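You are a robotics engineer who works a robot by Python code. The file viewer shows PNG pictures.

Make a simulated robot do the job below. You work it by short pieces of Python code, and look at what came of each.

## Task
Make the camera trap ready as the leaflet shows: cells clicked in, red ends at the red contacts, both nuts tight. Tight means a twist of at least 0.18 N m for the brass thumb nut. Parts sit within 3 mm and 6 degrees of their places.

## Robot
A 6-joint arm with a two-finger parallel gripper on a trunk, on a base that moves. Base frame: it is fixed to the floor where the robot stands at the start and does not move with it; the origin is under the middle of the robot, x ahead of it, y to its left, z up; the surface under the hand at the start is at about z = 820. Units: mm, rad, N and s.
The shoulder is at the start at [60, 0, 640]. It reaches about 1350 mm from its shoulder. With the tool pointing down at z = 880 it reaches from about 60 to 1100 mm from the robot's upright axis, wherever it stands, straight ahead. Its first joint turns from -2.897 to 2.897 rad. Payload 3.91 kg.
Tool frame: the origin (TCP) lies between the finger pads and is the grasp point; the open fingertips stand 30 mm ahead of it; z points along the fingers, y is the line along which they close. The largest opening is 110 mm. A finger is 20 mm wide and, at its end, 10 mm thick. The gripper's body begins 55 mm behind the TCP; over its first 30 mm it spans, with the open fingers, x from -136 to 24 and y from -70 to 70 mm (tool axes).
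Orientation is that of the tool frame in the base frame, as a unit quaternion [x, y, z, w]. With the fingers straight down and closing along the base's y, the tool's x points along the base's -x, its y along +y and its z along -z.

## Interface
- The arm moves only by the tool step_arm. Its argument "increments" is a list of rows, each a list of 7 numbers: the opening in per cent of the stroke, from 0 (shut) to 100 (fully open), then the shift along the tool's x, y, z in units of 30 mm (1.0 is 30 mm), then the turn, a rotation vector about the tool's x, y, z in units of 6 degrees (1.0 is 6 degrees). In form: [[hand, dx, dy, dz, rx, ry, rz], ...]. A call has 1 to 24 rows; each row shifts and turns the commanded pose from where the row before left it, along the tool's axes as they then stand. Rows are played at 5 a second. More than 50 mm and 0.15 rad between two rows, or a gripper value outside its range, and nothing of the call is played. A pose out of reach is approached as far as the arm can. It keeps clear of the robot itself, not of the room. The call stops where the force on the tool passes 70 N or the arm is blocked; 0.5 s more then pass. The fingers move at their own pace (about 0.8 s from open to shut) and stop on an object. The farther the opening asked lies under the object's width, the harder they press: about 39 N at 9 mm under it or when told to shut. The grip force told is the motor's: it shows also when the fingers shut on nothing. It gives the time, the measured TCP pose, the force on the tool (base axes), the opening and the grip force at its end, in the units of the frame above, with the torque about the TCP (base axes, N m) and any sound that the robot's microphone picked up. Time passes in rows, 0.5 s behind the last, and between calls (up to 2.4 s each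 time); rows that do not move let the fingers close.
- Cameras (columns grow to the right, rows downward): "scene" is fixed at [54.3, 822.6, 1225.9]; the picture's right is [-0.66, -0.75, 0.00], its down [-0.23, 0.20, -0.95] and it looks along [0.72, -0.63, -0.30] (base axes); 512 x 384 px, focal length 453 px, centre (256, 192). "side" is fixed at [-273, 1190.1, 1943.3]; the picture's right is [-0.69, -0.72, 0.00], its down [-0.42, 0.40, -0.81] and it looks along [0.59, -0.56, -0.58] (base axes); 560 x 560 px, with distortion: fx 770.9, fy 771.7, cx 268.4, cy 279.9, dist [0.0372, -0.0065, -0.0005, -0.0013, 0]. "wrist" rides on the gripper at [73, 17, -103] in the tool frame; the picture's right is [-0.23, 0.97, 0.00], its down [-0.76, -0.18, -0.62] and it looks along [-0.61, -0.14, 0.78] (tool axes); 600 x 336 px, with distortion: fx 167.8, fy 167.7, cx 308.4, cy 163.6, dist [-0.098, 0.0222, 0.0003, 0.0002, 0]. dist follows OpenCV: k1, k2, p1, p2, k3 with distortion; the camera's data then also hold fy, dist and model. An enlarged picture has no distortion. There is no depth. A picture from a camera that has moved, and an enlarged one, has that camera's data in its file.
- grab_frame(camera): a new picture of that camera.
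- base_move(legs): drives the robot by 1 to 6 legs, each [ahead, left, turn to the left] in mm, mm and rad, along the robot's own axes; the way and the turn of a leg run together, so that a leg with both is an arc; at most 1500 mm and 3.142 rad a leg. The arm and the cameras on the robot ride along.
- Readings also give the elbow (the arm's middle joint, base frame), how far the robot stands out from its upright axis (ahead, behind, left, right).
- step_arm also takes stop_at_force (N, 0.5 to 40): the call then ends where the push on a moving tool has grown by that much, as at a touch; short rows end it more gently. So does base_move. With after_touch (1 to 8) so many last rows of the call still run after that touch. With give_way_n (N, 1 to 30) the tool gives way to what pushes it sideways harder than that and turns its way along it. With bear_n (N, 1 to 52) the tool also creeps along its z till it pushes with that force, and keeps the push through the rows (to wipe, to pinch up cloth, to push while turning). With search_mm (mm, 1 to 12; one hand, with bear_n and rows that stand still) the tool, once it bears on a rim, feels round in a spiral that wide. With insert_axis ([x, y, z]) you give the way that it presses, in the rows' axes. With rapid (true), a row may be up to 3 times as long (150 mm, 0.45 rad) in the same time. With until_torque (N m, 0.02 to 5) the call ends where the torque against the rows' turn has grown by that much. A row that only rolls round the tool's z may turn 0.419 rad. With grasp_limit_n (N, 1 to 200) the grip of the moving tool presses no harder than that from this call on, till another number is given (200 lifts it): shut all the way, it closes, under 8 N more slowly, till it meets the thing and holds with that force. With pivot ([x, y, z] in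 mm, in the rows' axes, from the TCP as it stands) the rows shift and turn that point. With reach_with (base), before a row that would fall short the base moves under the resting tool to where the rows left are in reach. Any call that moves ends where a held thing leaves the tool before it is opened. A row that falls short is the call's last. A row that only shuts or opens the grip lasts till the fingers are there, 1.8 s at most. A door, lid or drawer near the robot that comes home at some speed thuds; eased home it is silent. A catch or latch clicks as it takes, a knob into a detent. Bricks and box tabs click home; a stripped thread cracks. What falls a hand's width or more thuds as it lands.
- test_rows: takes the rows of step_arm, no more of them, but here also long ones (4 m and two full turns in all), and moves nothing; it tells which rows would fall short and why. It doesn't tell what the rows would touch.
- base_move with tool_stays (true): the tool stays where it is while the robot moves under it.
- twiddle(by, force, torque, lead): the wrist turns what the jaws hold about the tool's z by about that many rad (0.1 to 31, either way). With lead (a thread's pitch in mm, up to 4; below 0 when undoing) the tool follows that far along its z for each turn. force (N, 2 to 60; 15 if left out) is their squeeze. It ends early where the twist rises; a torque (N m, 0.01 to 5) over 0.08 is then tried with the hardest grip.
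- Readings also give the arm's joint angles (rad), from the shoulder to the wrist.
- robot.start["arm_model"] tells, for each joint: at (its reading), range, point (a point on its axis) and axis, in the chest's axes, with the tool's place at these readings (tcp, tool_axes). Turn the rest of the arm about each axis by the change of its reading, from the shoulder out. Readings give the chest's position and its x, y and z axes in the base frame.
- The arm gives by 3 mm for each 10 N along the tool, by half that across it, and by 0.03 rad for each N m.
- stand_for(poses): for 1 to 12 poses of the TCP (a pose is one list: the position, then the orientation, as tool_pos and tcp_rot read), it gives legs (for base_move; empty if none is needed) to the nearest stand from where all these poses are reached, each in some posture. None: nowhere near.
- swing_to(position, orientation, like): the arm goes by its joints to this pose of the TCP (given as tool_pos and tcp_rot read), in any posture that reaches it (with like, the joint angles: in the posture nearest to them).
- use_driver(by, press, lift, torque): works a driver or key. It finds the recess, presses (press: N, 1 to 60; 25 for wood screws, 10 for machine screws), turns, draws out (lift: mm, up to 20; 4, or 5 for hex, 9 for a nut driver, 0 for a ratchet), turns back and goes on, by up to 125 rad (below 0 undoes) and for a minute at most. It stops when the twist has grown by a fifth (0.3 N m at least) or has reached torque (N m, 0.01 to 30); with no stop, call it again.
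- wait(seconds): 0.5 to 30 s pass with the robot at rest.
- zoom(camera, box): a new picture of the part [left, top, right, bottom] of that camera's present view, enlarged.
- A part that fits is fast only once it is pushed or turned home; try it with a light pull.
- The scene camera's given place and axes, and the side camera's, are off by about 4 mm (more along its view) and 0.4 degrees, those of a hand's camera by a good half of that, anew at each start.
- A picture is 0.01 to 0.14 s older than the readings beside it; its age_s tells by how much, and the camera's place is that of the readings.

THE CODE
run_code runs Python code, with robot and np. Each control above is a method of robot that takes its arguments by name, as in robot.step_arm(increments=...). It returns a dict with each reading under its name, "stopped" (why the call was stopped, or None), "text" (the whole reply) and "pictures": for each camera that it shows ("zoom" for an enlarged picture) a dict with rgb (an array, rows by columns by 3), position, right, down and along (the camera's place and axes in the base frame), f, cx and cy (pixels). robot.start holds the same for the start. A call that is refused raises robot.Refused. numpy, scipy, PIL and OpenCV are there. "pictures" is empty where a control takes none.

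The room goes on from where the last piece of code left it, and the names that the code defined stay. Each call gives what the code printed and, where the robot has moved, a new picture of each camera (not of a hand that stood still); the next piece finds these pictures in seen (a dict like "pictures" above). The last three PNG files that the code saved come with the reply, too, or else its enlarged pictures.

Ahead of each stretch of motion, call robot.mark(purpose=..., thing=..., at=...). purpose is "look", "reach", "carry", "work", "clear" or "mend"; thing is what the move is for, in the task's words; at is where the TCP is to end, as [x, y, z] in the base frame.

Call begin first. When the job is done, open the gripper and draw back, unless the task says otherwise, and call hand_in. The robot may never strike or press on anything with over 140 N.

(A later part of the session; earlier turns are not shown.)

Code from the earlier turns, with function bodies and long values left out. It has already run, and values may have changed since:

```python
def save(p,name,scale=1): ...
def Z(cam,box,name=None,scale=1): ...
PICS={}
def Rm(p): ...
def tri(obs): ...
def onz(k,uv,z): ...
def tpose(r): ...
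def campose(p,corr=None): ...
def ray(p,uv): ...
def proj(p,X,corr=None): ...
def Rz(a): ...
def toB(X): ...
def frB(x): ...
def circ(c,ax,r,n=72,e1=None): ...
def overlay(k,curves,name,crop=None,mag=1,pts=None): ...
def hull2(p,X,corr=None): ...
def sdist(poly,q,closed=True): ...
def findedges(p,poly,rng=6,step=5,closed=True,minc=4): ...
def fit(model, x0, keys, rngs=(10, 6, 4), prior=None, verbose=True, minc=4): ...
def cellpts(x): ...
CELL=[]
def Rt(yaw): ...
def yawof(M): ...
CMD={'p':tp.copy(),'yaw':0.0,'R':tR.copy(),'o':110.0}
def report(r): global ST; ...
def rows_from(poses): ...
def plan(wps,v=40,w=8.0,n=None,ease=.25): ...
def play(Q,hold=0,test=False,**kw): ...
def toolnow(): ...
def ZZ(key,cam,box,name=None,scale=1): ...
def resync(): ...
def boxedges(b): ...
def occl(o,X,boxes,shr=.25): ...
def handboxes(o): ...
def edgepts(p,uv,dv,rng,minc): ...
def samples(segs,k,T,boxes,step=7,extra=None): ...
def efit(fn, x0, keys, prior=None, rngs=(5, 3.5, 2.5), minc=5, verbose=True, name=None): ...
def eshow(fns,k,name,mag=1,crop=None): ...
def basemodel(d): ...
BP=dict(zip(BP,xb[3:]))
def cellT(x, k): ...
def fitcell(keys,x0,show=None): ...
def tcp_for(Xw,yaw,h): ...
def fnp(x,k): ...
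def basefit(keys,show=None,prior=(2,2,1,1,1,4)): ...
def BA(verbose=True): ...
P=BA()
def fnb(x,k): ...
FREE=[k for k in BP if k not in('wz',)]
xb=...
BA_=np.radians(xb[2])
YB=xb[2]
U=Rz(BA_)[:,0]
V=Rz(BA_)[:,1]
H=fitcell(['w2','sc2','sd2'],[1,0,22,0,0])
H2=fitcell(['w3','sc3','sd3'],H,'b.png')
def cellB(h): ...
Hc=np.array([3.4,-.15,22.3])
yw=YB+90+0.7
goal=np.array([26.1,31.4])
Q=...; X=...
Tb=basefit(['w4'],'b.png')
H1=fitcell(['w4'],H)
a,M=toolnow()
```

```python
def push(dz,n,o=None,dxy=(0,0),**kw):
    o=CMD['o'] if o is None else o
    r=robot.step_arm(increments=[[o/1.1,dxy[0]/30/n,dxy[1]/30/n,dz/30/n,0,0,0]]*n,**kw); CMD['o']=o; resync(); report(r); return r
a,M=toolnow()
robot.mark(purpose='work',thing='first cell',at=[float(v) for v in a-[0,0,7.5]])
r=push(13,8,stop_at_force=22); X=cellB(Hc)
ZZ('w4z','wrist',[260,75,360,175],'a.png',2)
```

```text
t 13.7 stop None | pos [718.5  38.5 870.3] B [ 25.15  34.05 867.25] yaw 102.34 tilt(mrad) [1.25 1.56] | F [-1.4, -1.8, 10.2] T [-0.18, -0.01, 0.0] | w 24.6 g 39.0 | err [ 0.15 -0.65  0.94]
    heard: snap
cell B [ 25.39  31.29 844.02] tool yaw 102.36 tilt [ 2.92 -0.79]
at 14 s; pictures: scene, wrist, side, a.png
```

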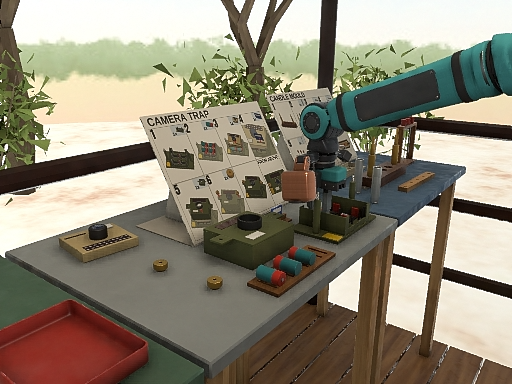

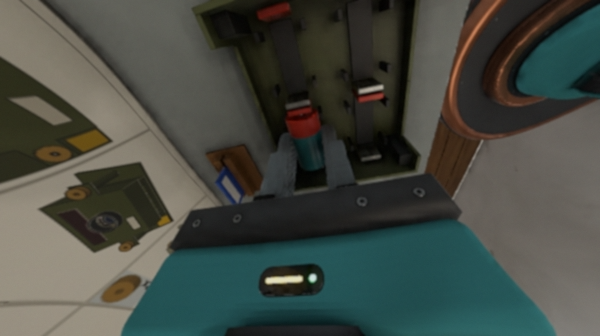

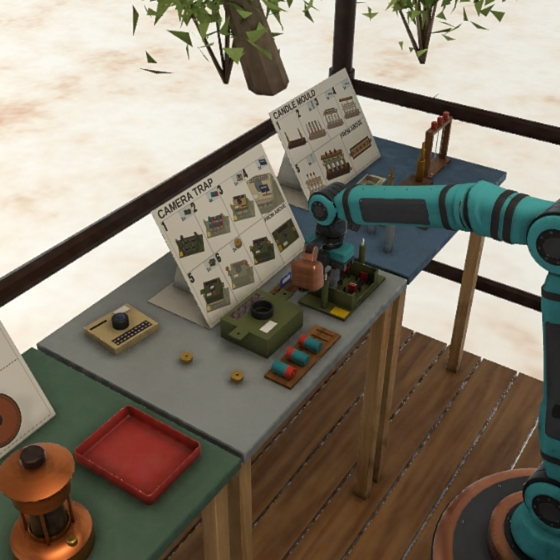

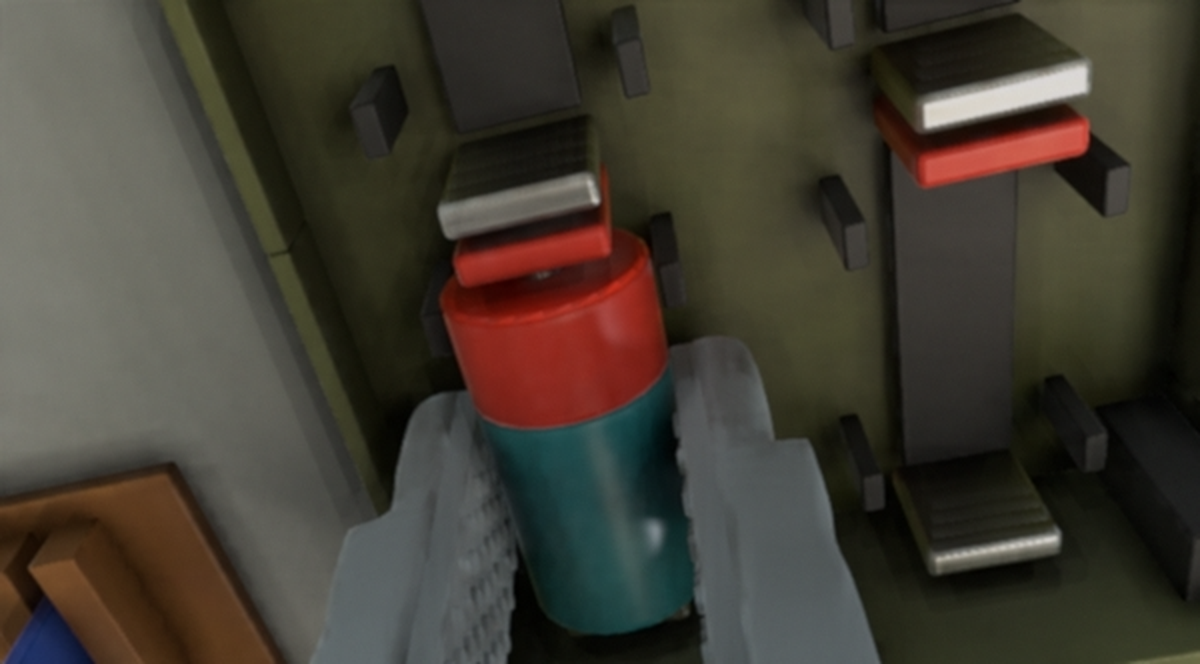

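```python
def LB(u,v,z): return frB([u,v,z])
def mk(purpose,thing,at): robot.mark(purpose=purpose,thing=thing,at=[round(float(v),1) for v in at])
def true(label=''):
    a,M=toolnow(); print(label,'true B',toB(a),'err',(a-CMD['p'])@Rz(BA_),'yaw %.2f'%yawof(M),'tilt',M[:2,2]*1e3); return a,M
def release(o,up=3):
    r=robot.step_arm(increments=[[o/1.1,0,0,-up/30,0,0,0]]); CMD['o']=o; resync(); report(r); return r
def grip(**kw):
    r=robot.step_arm(increments=[[0,0,0,0,0,0,0]],**kw); CMD['o']=0; report(r); return r
def pick_cell(i,name):
    s=-1 if i in(0,3) else 1
    g=CELL[i][:3]+U*s*.75+U*.5+[0,0,22.6]
    p0=CMD['p'].copy(); y0=CMD['yaw']; b0=toB(p0); gb=toB(g); f=lambda t:y0+(YB-y0)*t
    mid=b0+(gb-b0)*.5
    Q=plan([(p0+[0,0,35],y0,36),(LB(b0[0]-4,b0[1]+10,955),f(.12),38),(LB(mid[0],max(mid[1],100),975),f(.6),44),(g+[0,0,62]-V*8,f(.97),44),(g+[0,0,35],YB,44),(g+[0,0,14],YB,44)],v=42,w=8.2)
    print(len(Q)); mk('reach',name,g); r=play(Q)
    if r['stopped']: return
    true(); resync()
    r=play(plan([(g,YB,44)],n=3)); true()
    if r['stopped']: return
    return grip()
mk('clear','first cell',toolnow()[0]+[0,0,35])
release(36,4)
pick_cell(1,'second cell')
def cellpics(n,b):
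    for k,c,box,s in((f'w{n}','wrist',[250,70,390,200],2),(f'sc{n}','scene',[240,228,340,303],2),(f'sd{n}','side',[255,305,350,400],1.6)): ZZ(k,c,box,None,s)['open']=25
    return fitcell([f'w{n}',f'sc{n}',f'sd{n}'],[b,0,22.5,0,0],'a.png')
Hc=cellpics(5,0); a,M=toolnow(); print('from tray fit',M.T@(CELL[1][:3]-a))
ZZ('sd5b','side',[295,232,390,327],'b.png',1.6)
```

```text
t 14.5 stop None | pos [718.9  39.4 869.5] B [ 25.73  34.85 866.45] yaw 102.34 tilt(mrad) [ 0. -0.] | F [0.8, -0.8, -0.5] T [-0.02, -0.03, 0.01] | w 35.7 g 0.1 | err [-0.33 -0.18 -0.54]
18
t 18.5 stop None | pos [604.1 218.4 879.5] B [-50.21 233.48 876.45] yaw 11.82 tilt(mrad) [-0.62  5.97] | F [0.4, 0.3, -0.8] T [0.03, -0.02, 0.01] | w 43.8 g 0.0 | err [-0.21 -0.26  1.08]
 true B [-48.82 234.52 876.83] err [1.13 0.83 1.47] yaw 11.88 tilt [-5.76  5.82]
t 19.5 stop None | pos [602.6 218.5 862.9] B [-51.66 233.88 859.85] yaw 11.71 tilt(mrad) [ 4.39 -3.57] | F [0.1, 0.5, -1.0] T [0.02, 0.01, -0.02] | w 43.8 g 0.1 | err [-1.71 -0.16 -1.52]
 true B [-50.92 234.65 860.13] err [-0.96  0.96 -1.24] yaw 11.88 tilt [-0.57 -3.13]
t 20.3 stop None | pos [603.1 218.3 862.9] B [-51.21 233.59 859.85] yaw 11.71 tilt(mrad) [ 2.6  -5.76] | F [0.7, -0.2, 0.0] T [0.01, 0.0, 0.0] | w 24.8 g 39.2 | err [-1.21 -0.36 -1.52]
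    mean force: [0.05, 0.05, -0.06]
fit [ 0.46 -1.31 22.7   3.5   2.81] n 367 med 1.01
from tray fit [ 1.35  0.14 22.55]
at 20 s; pictures: scene, wrist, side, a.png, b.png
```

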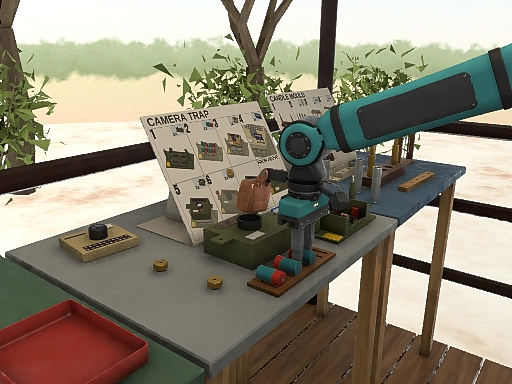

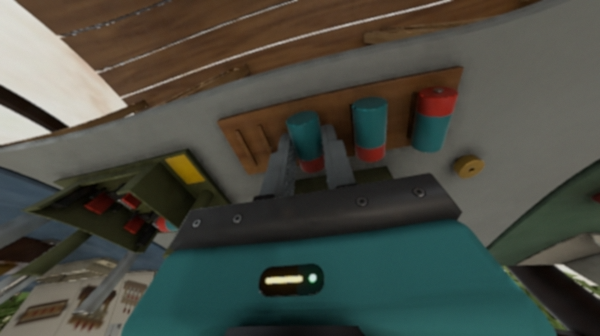

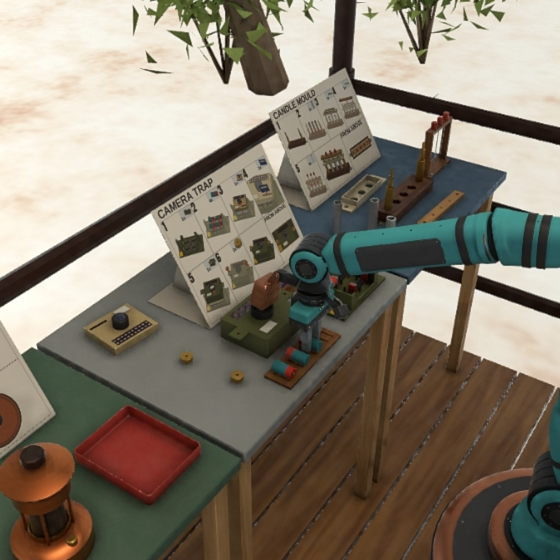

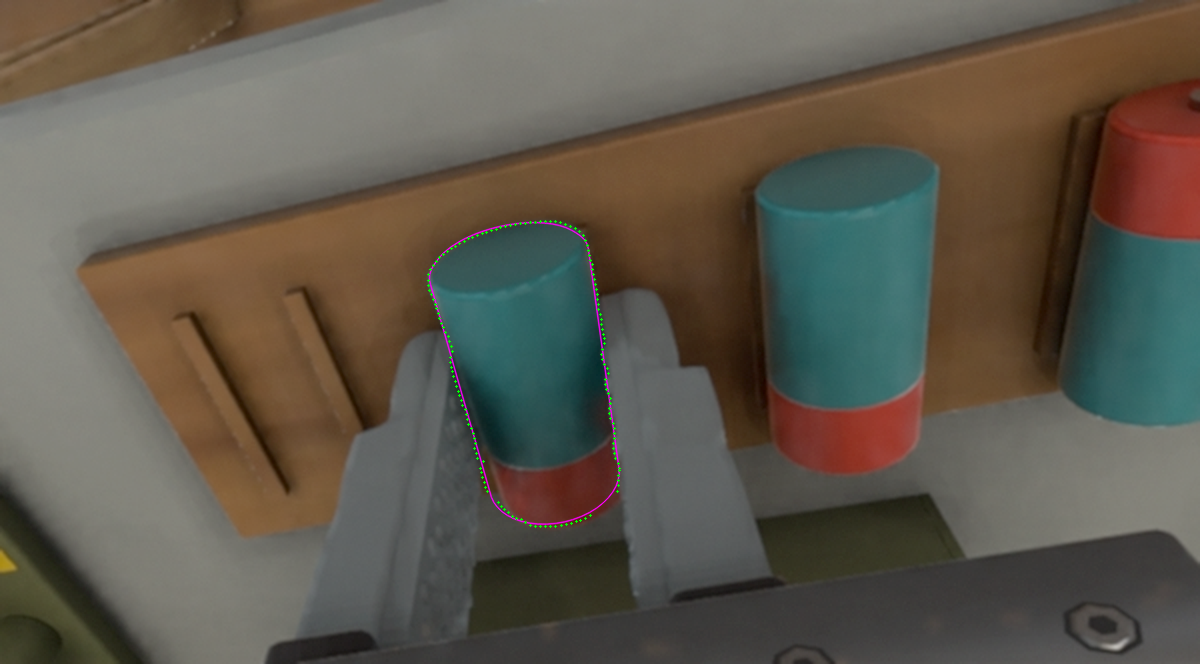

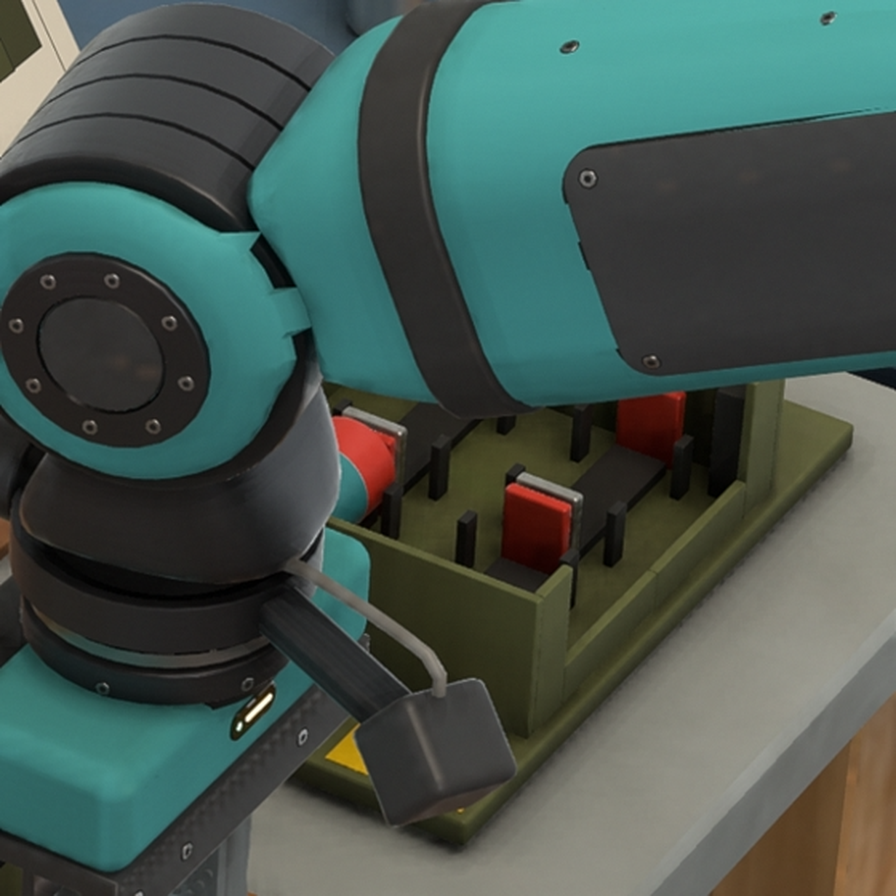

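```python
true()
def fitcell(keys,x0,show=None):
    x,E=fit(lambda x,k:[(hull2(PICS[k],cellT(x,k)),True)],x0,keys,rngs=(8,5,3),prior=[1,.05,1,.05,.05])
    if show: overlay(keys[0],[hull2(PICS[keys[0]],cellT(x,keys[0]))],show,pts=E[keys[0]][0])
    return x
Hc=fitcell(['w5','sc5','sd5'],[1.2,-.15,22.3,.4,0],'a.png')
overlay('sc5',[hull2(PICS['sc5'],cellT(Hc,'sc5'))],'b.png'); overlay('sd5',[hull2(PICS['sd5'],cellT(Hc,'sd5'))],'c.png')
fitcell(['w5'],Hc); fitcell(['sc5','sd5'],Hc)
for i in (2,3):
    x,E=fit(lambda x,k:[(hull2(PICS[k],cellpts(x)),True)],CELL[i],['w5'],rngs=(8,5),prior=[1,1,.01,.01,.01,.01]); print(x-CELL[i])
```

```text
true B [-49.83 233.64 861.32] err [ 0.13 -0.05 -0.05] yaw 11.89 tilt [-0.79 -3.83]
fit [ 0.98 -0.35 21.89  0.43  0.  ] n 361 med 0.98
fit [ 0.87 -0.24 21.49  0.47  0.  ] n 151 med 0.54
fit [ 0.72 -1.03 22.54  0.44  0.89] n 213 med 0.55
fit [592.58 269.95 842.33  11.7   48.24  26.15] n 185 med 0.45
[-0.03  0.64  0.74  0.    0.    0.  ]
fit [583.93 321.51 841.38  11.76  48.34  25.77] n 110 med 0.35
[0.03 1.13 0.   0.   0.   0.  ]
at 20 s; pictures: a.png, b.png, c.png
```

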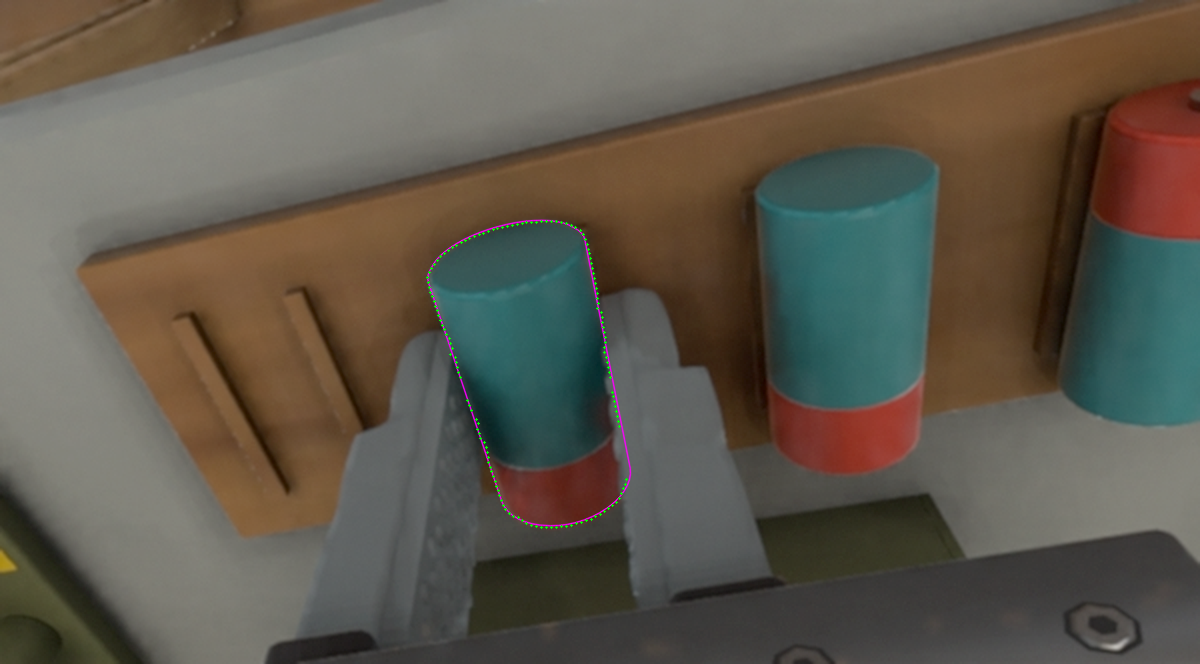

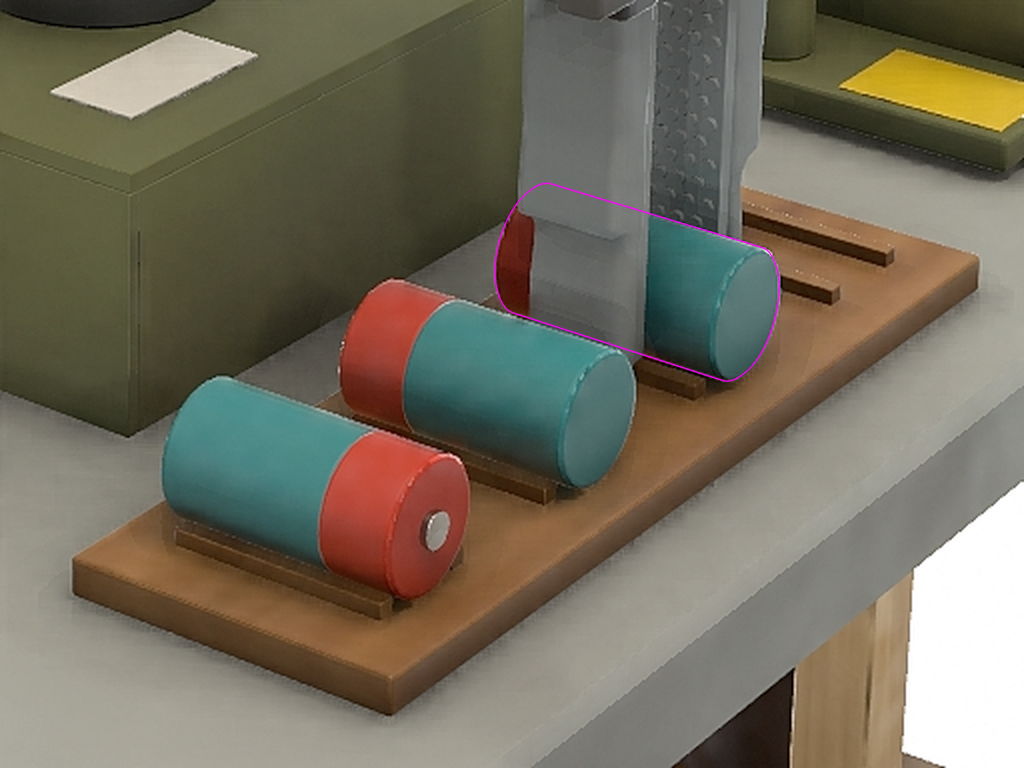

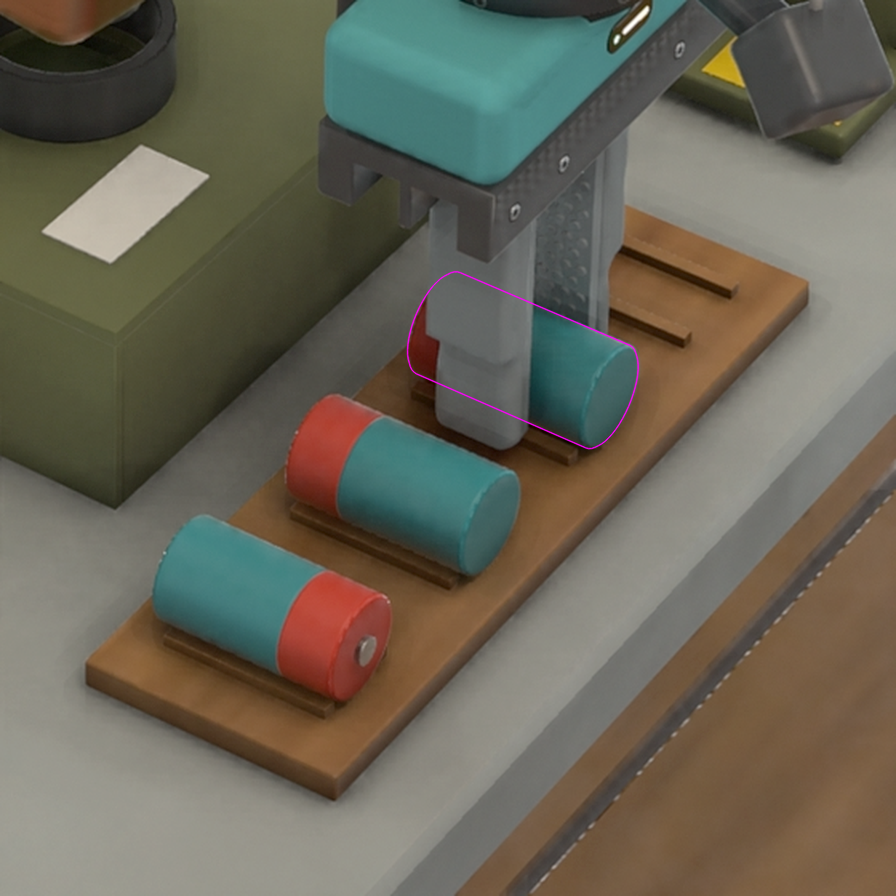

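```python
def carry_cell(Hc,goal,yw,name,z=869):
    p0=CMD['p'].copy(); y0=CMD['yaw']; b0=toB(p0); f=lambda t:y0+(yw-y0)*t
    tgt=tcp_for(LB(*goal,z),yw,Hc); tb=toB(tgt); L=lambda v:b0[0]+(tb[0]-b0[0])*(b0[1]-v)/(b0[1]-tb[1])
    Q=plan([(p0+[0,0,25],y0,0),(LB(L(b0[1]-30),b0[1]-30,945),f(.15),0),(LB(L(100),100,976),f(.65),0),(LB(L(tb[1]+10),tb[1]+10,948),f(.96),0),(tgt+[0,0,24],yw,0),(tgt,yw,0)],v=42,w=8.2)
    print(len(Q)); mk('carry',name,tgt-[0,0,z-844.5]); r=play(Q,hold=1); true(); return r
Hc=np.array([.9,-.3,21.9]); goal=np.array([26.1,-29.8]); yw=YB-90+.4
r=carry_cell(Hc,goal,yw,'second cell')
```

```text
18
t 24.8 stop None | pos [730.1 -26.7 892.3] B [ 23.23 -32.14 889.25] yaw -78.07 tilt(mrad) [-1.55  1.26] | F [0.7, -0.7, -0.7] T [-0.02, 0.0, 0.0] | w 24.8 g 38.9 | err [-2.81 -2.06 -1.65]
 true B [ 25.27 -33.25 890.88] err [-1.14 -2.55 -0.02] yaw -77.97 tilt [-4.86  2.57]
at 25 s; pictures: scene, wrist, side
```

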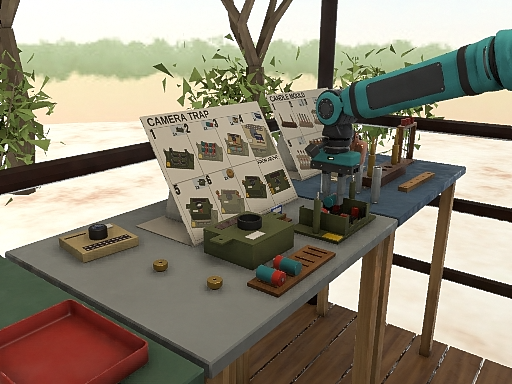

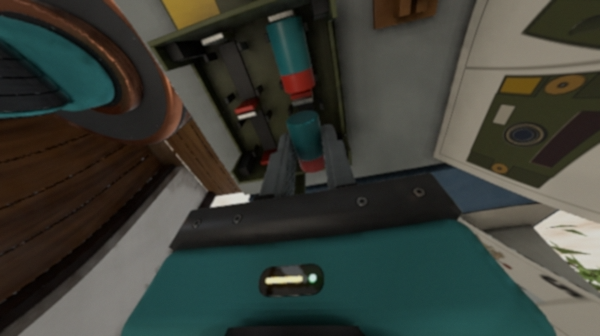

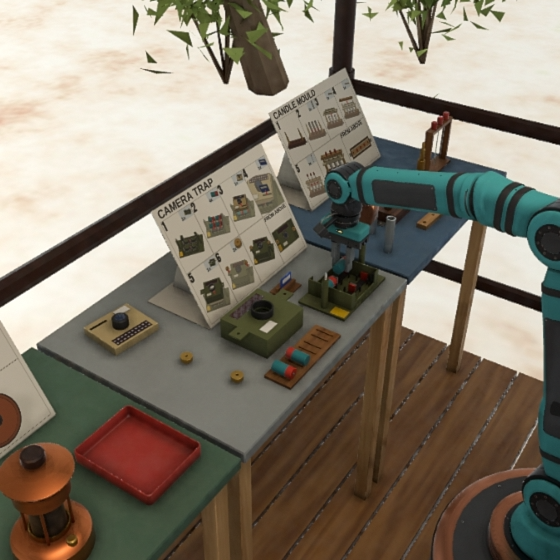

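```python
def hovercheck(n,Hc):
    a,M=true()
    for k,c,box,s in((f'w{n}','wrist',[215,0,420,175],2),(f'sc{n}','scene',[290,165,385,250],2),(f'sd{n}','side',[295,232,390,327],1.6)):
        p=ZZ(k,c,box,None,s); p['open']=25; p['held']=[np.array([(-27,-14,8),(29,14,37.)])]
    Tb=basefit([f'w{n}'],'a.png'); T2=basefit([f'sc{n}',f'sd{n}'])
    h=fitcell([f'w{n}'],[*Hc,.4,0]); h2=fitcell([f'sc{n}',f'sd{n}'],[*Hc,.4,0])
    print('cell in base: by pose',toB(a+M@Hc),' by wrist view',(a+M@h[:3]-Tb[0])@Tb[1],' by fixed views',(a+M@h2[:3]-T2[0])@T2[1])
    overlay(f'sc{n}',[hull2(PICS[f'sc{n}'],cellT(h2,f'sc{n}'))],'b.png'); overlay(f'sd{n}',[hull2(PICS[f'sd{n}'],cellT(h2,f'sd{n}'))],'c.png')
hovercheck(6,Hc)
```

```text
true B [ 25.27 -33.25 890.88] err [-1.14 -2.55 -0.02] yaw -77.97 tilt [-4.86  2.57]
efit n 1345 med 0.94
base shift (B axes) [ 0.74  0.56 -0.32] [-0.05  0.01 -1.15]
efit n 2273 med 0.52
base shift (B axes) [-0.11  0.34 -0.04] [1.69 0.39 0.6 ]
fit [ 1.22 -0.3  21.24  0.78  0.  ] n 114 med 0.54
fit [ 0.73 -1.19 20.93  0.39 -0.34] n 144 med 0.44
cell in base: by pose [ 24.87 -32.28 868.99]  by wrist view [ 24.17 -32.48 869.97]  by fixed views [ 24.08 -32.77 870.06]
at 25 s; pictures: a.png, b.png, c.png
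```

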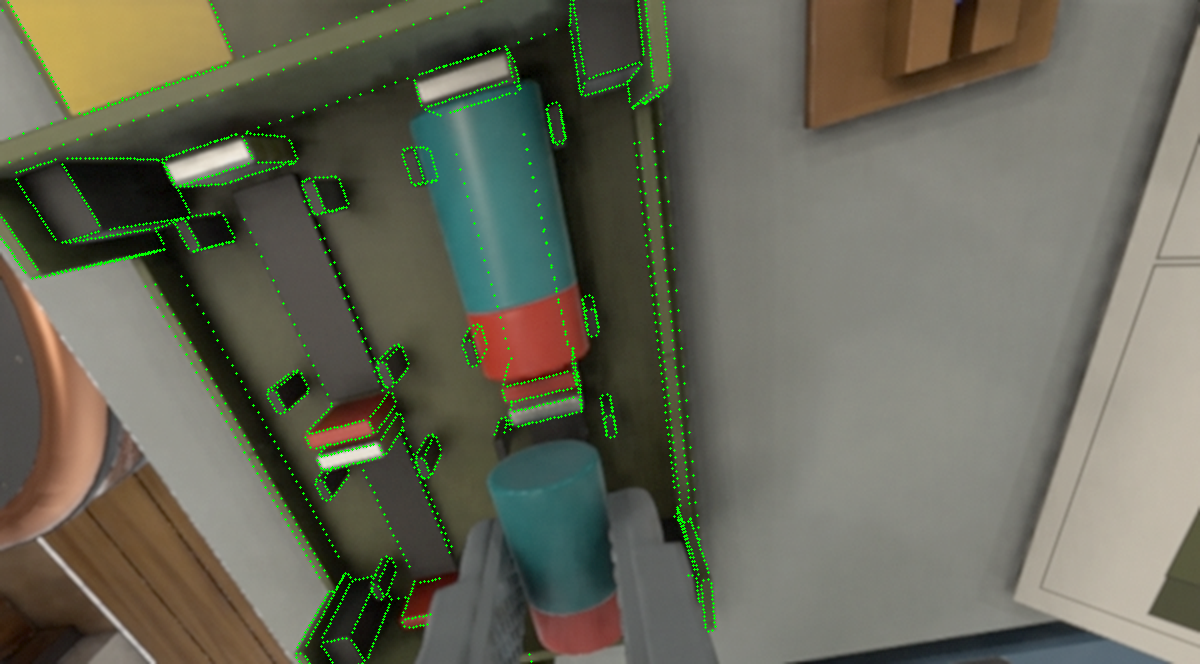

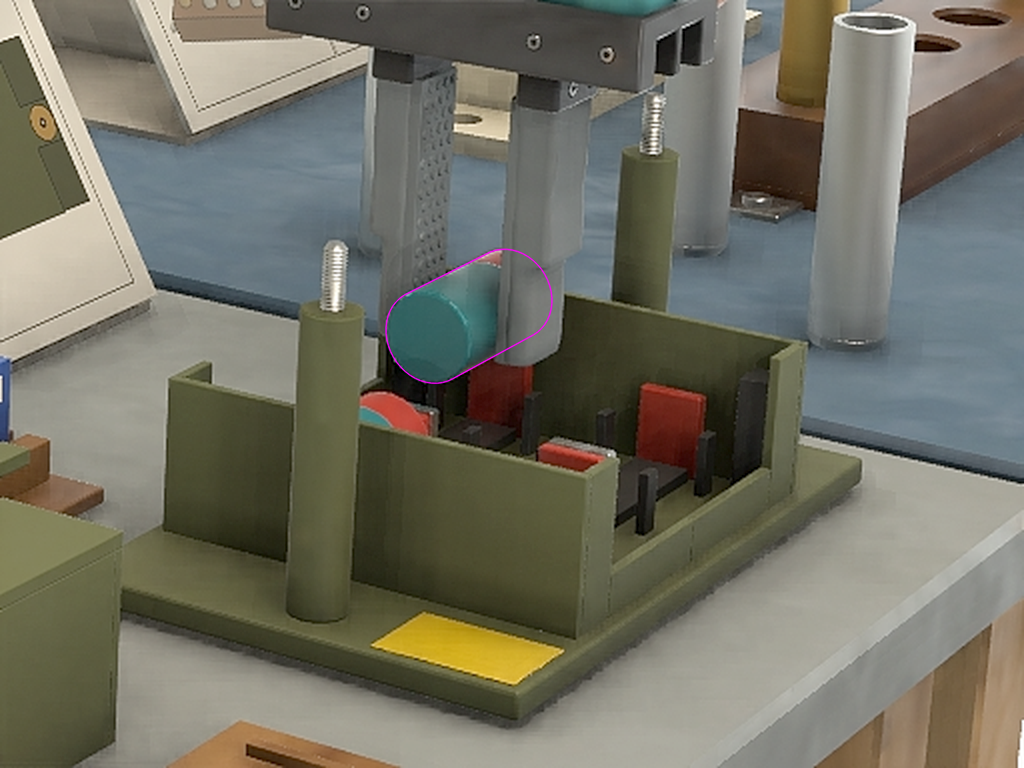

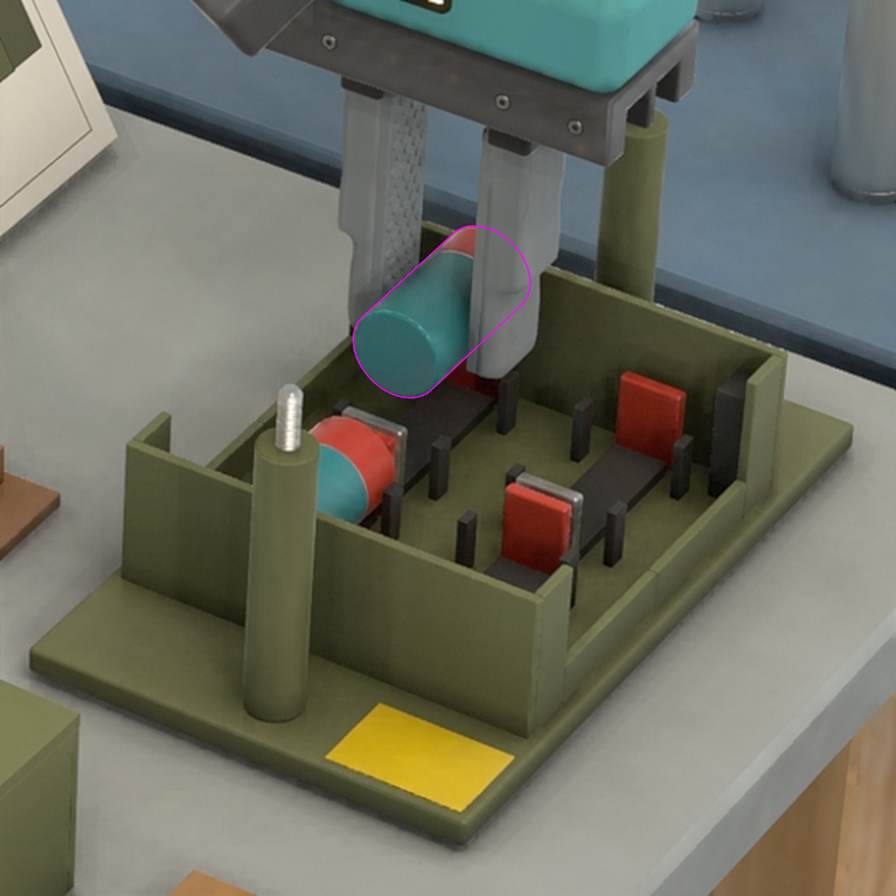

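```python
def insert_cell(Hc,goal,yw,bias,name):
    aim=lambda z:tcp_for(LB(*(np.r_[goal,z]-bias)),yw,Hc)
    resync(); r=play(plan([(aim(865.5),yw,0)],n=2)); X=cellB(Hc)+bias; print('entry',X)
    if r['stopped'] or np.abs(X[:2]-goal).max()>1.5: return False
    mk('work',name,aim(844.5)); resync()
    r=play(plan([(aim(861),yw,0),(aim(840.5),yw,0)],n=8,ease=0),stop_at_force=20); X=cellB(Hc)+bias; print('end',X)
    return 'snap' in r['text']
ok=insert_cell(Hc,goal,yw,np.array([-.72,-.27,1.0]),'second cell'); print(ok)
ZZ('w4z','wrist',[260,75,360,175],'a.png',2)
```

```text
t 25.6 stop None | pos [731.2 -22.6 888.5] B [ 25.15 -28.35 885.45] yaw -78.14 tilt(mrad) [ 3.4  -5.34] | F [0.4, 0.9, -0.9] T [0.03, 0.03, -0.01] | w 24.8 g 39.2 | err [-2.36  1.63 -0.95]
cell B [ 26.69 -29.12 865.37] tool yaw -77.96 tilt [ 2.63 -2.71]
entry [ 25.97 -29.39 866.37]
t 27.6 stop None | pos [732.3 -23.7 868.4] B [ 26.   -29.65 865.35] yaw -78.14 tilt(mrad) [ 4.66 -3.78] | F [-1.4, 1.0, 11.7] T [0.07, 0.06, 0.01] | w 24.8 g 39.3 | err [-1.26  0.53  3.95]
    heard: snap
cell B [ 26.36 -28.94 843.88] tool yaw -78.08 tilt [ 3.48 -0.15]
end [ 25.64 -29.21 844.88]
True
at 28 s; pictures: scene, wrist, side, a.png
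```

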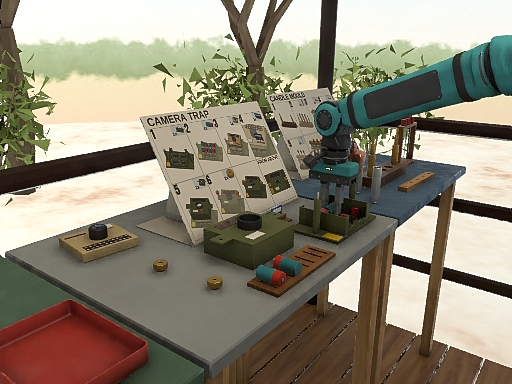

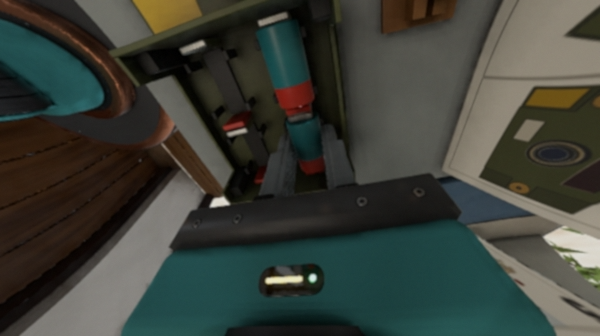

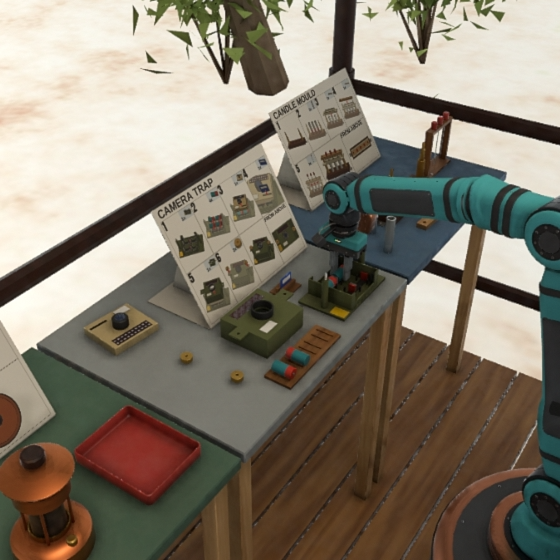

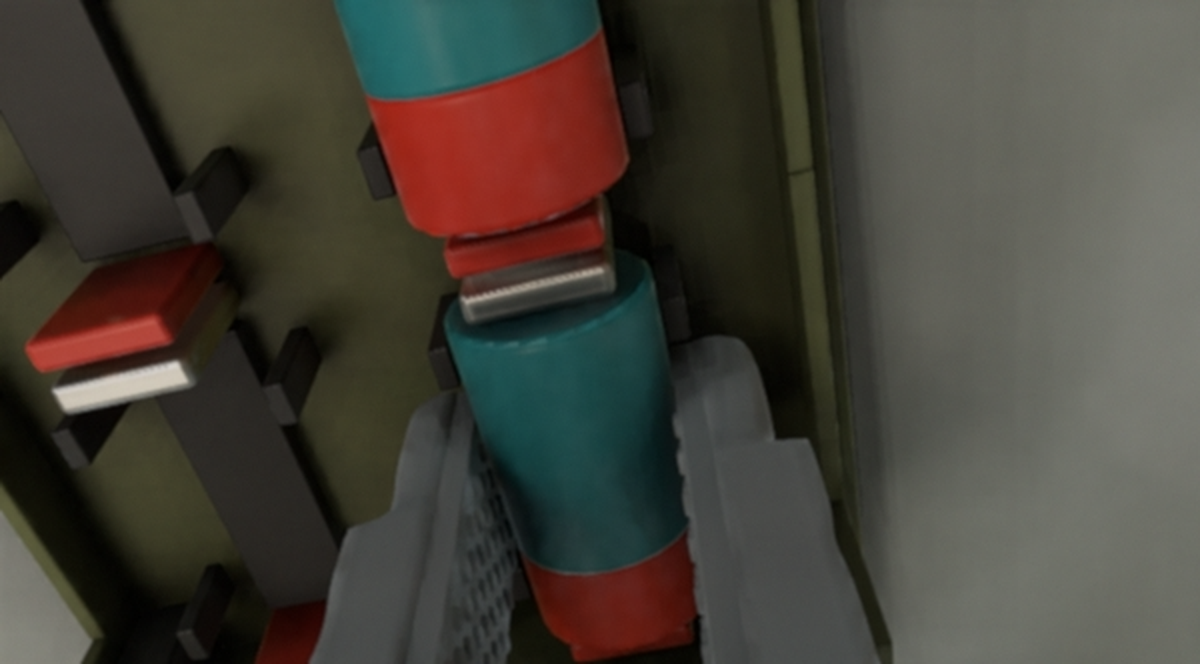

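```python
mk('clear','second cell',toolnow()[0]+[0,0,35])
release(36,4)
pick_cell(2,'third cell')
```

```text
t 28.5 stop None | pos [732.  -23.7 866.9] B [ 25.71 -29.59 863.85] yaw -77.41 tilt(mrad) [ 3.12 -2.5 ] | F [-0.1, -0.6, 0.1] T [-0.01, -0.01, -0.02] | w 35.4 g 0.2 | err [-1.32  0.44 -1.8 ]
18
t 33.2 stop None | pos [593.4 271.5 876. ] B [-49.88 287.65 872.95] yaw 11.36 tilt(mrad) [-0.59  5.97] | F [0.0, 0.7, -0.4] T [0.0, 0.0, 0.01] | w 43.7 g 0.1 | err [-0.43  1.93 -2.19]
 true B [-48.84 287.02 872.83] err [ 1.01  1.35 -2.3 ] yaw 11.68 tilt [-1.77  3.52]
t 34.2 stop None | pos [593.  269.9 863.9] B [-50.59 286.16 860.85] yaw 11.48 tilt(mrad) [ 8.16 -1.19] | F [0.3, 0.2, 0.3] T [0.02, -0.04, 0.02] | w 43.7 g 0.0 | err [-0.83  0.33 -0.29]
 true B [-50.25 287.99 862.69] err [-0.4   2.32  1.55] yaw 11.57 tilt [ 1.48 -2.5 ]
t 34.8 stop None | pos [593.5 269.5 863.6] B [-50.18 285.67 860.55] yaw 11.48 tilt(mrad) [ 6.37 -3.38] | F [-0.3, 0.4, 0.9] T [0.02, -0.02, -0.05] | w 24.5 g 39.3 | err [-0.33 -0.07 -0.59]
    mean force: [-0.04, 0.11, 0.1]
at 35 s; pictures: scene, wrist, side
```

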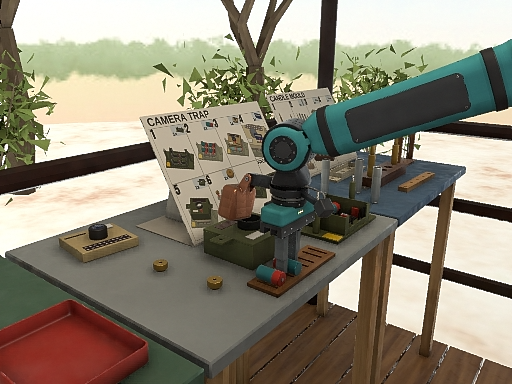

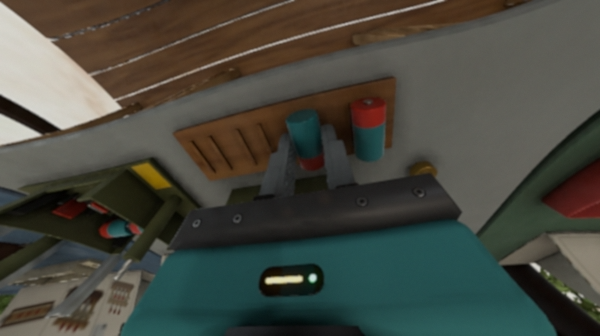

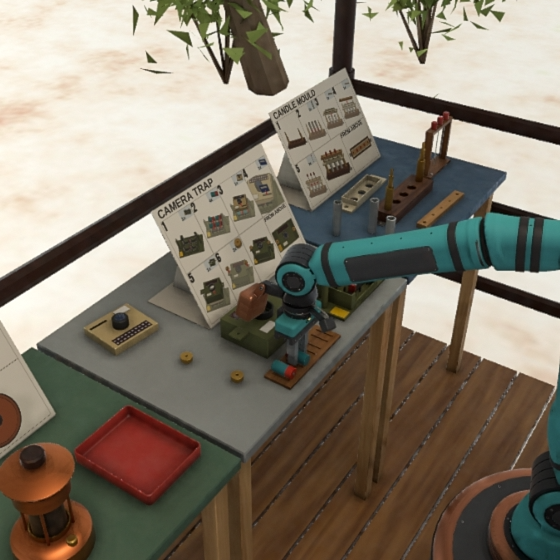

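```python
a,M=true(); h0=M.T@(CELL[2][:3]-a); print('from tray fit',h0)
def cellpics(n,h0):
    for k,c,box,s in((f'w{n}','wrist',[250,70,390,200],2),(f'sc{n}','scene',[240,228,340,303],2),(f'sd{n}','side',[255,305,350,400],1.6)): ZZ(k,c,box,None,s)['open']=25
    return fitcell([f'w{n}',f'sc{n}',f'sd{n}'],[h0[0],-.3,h0[2]-.4,.4,0],'a.png')
Hc=cellpics(7,h0)[:3]
```

```text
true B [-49.41 286.18 862.66] err [0.43 0.51 1.52] yaw 11.59 tilt [ 2.32 -5.7 ]
from tray fit [ 1.71 -0.37 24.12]
fit [ 1.46 -0.43 24.08  0.41  0.  ] n 351 med 0.73
at 35 s; pictures: a.png
```

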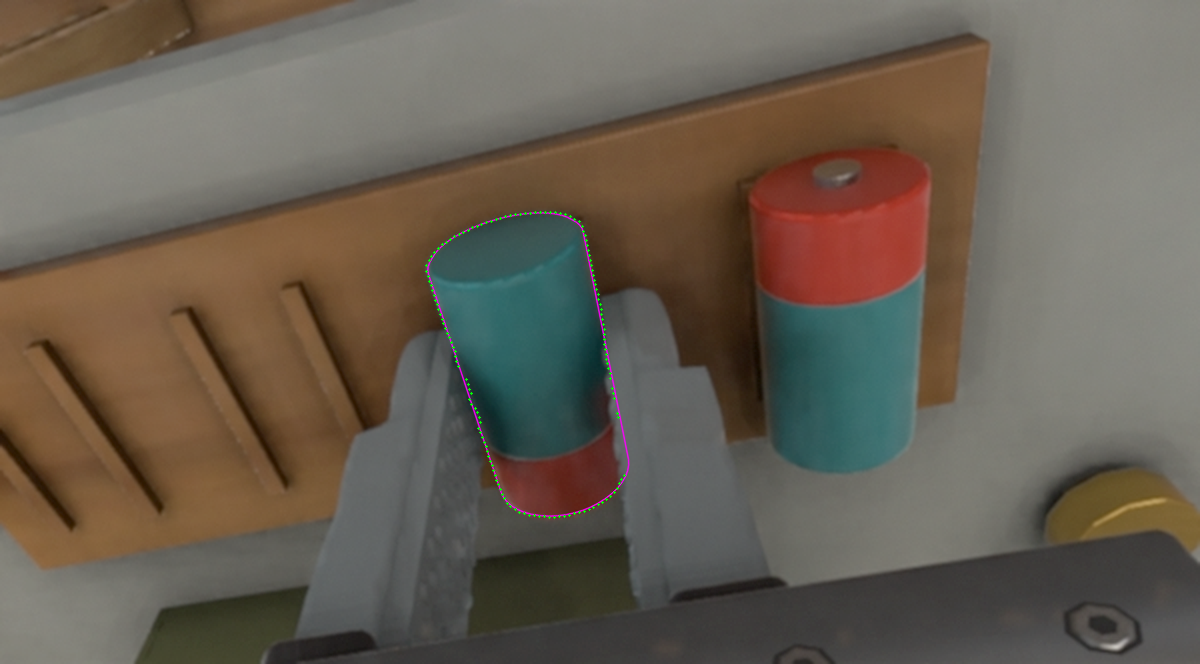

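```python
goal=np.array([-26.1,-29.8]); yw=YB-90+.4
r=carry_cell(Hc,goal+[1,1.5],yw,'third cell')
```

```text
17
t 39.3 stop None | pos [682.1 -33.7 898. ] B [-25.19 -29.22 894.95] yaw -78.23 tilt(mrad) [ 3.39 -5.34] | F [0.0, 0.7, -0.6] T [-0.02, 0.0, -0.01] | w 24.4 g 38.9 | err [-0.62  0.42  1.87]
 true B [-23.66 -31.56 895.81] err [ 1.   -1.8   2.73] yaw -77.99 tilt [ 1.84 -0.49]
at 39 s; pictures: scene, wrist, side
```

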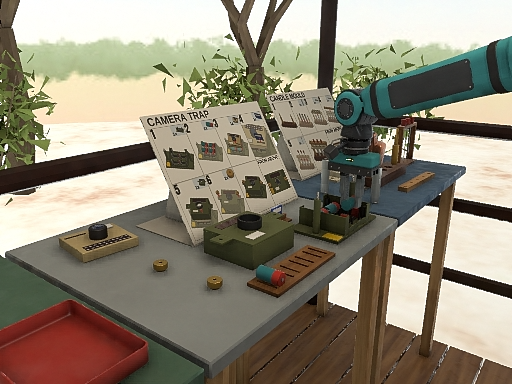

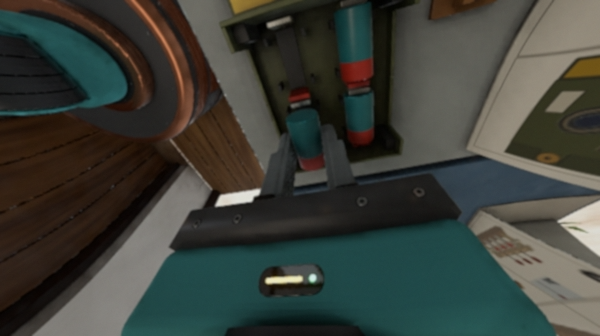

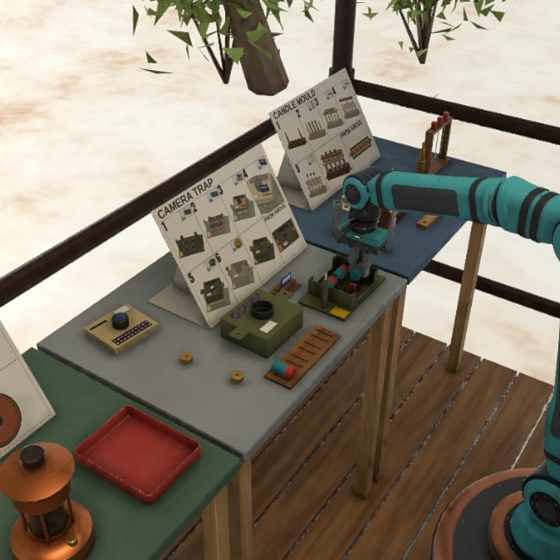

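```python
hovercheck(8,Hc)
```

```text
true B [-23.66 -31.56 895.81] err [ 1.   -1.8   2.73] yaw -77.99 tilt [ 1.84 -0.49]
efit n 1195 med 0.82
base shift (B axes) [ 1.44 -0.6  -0.22] [ 5.59  3.81 -0.01]
efit n 2289 med 0.59
base shift (B axes) [-0.1   0.29 -0.05] [1.47 0.42 0.12]
fit [ 2.39 -0.34 22.44  0.42 -0.  ] n 118 med 0.64
fit [ 2.73 -1.49 22.89 -0.17  0.  ] n 154 med 0.48
cell in base: by pose [-24.05 -30.12 871.73]  by wrist view [-25.47 -28.43 873.7 ]  by fixed views [-25.03 -29.11 873.01]
at 39 s; pictures: a.png, b.png, c.png
```

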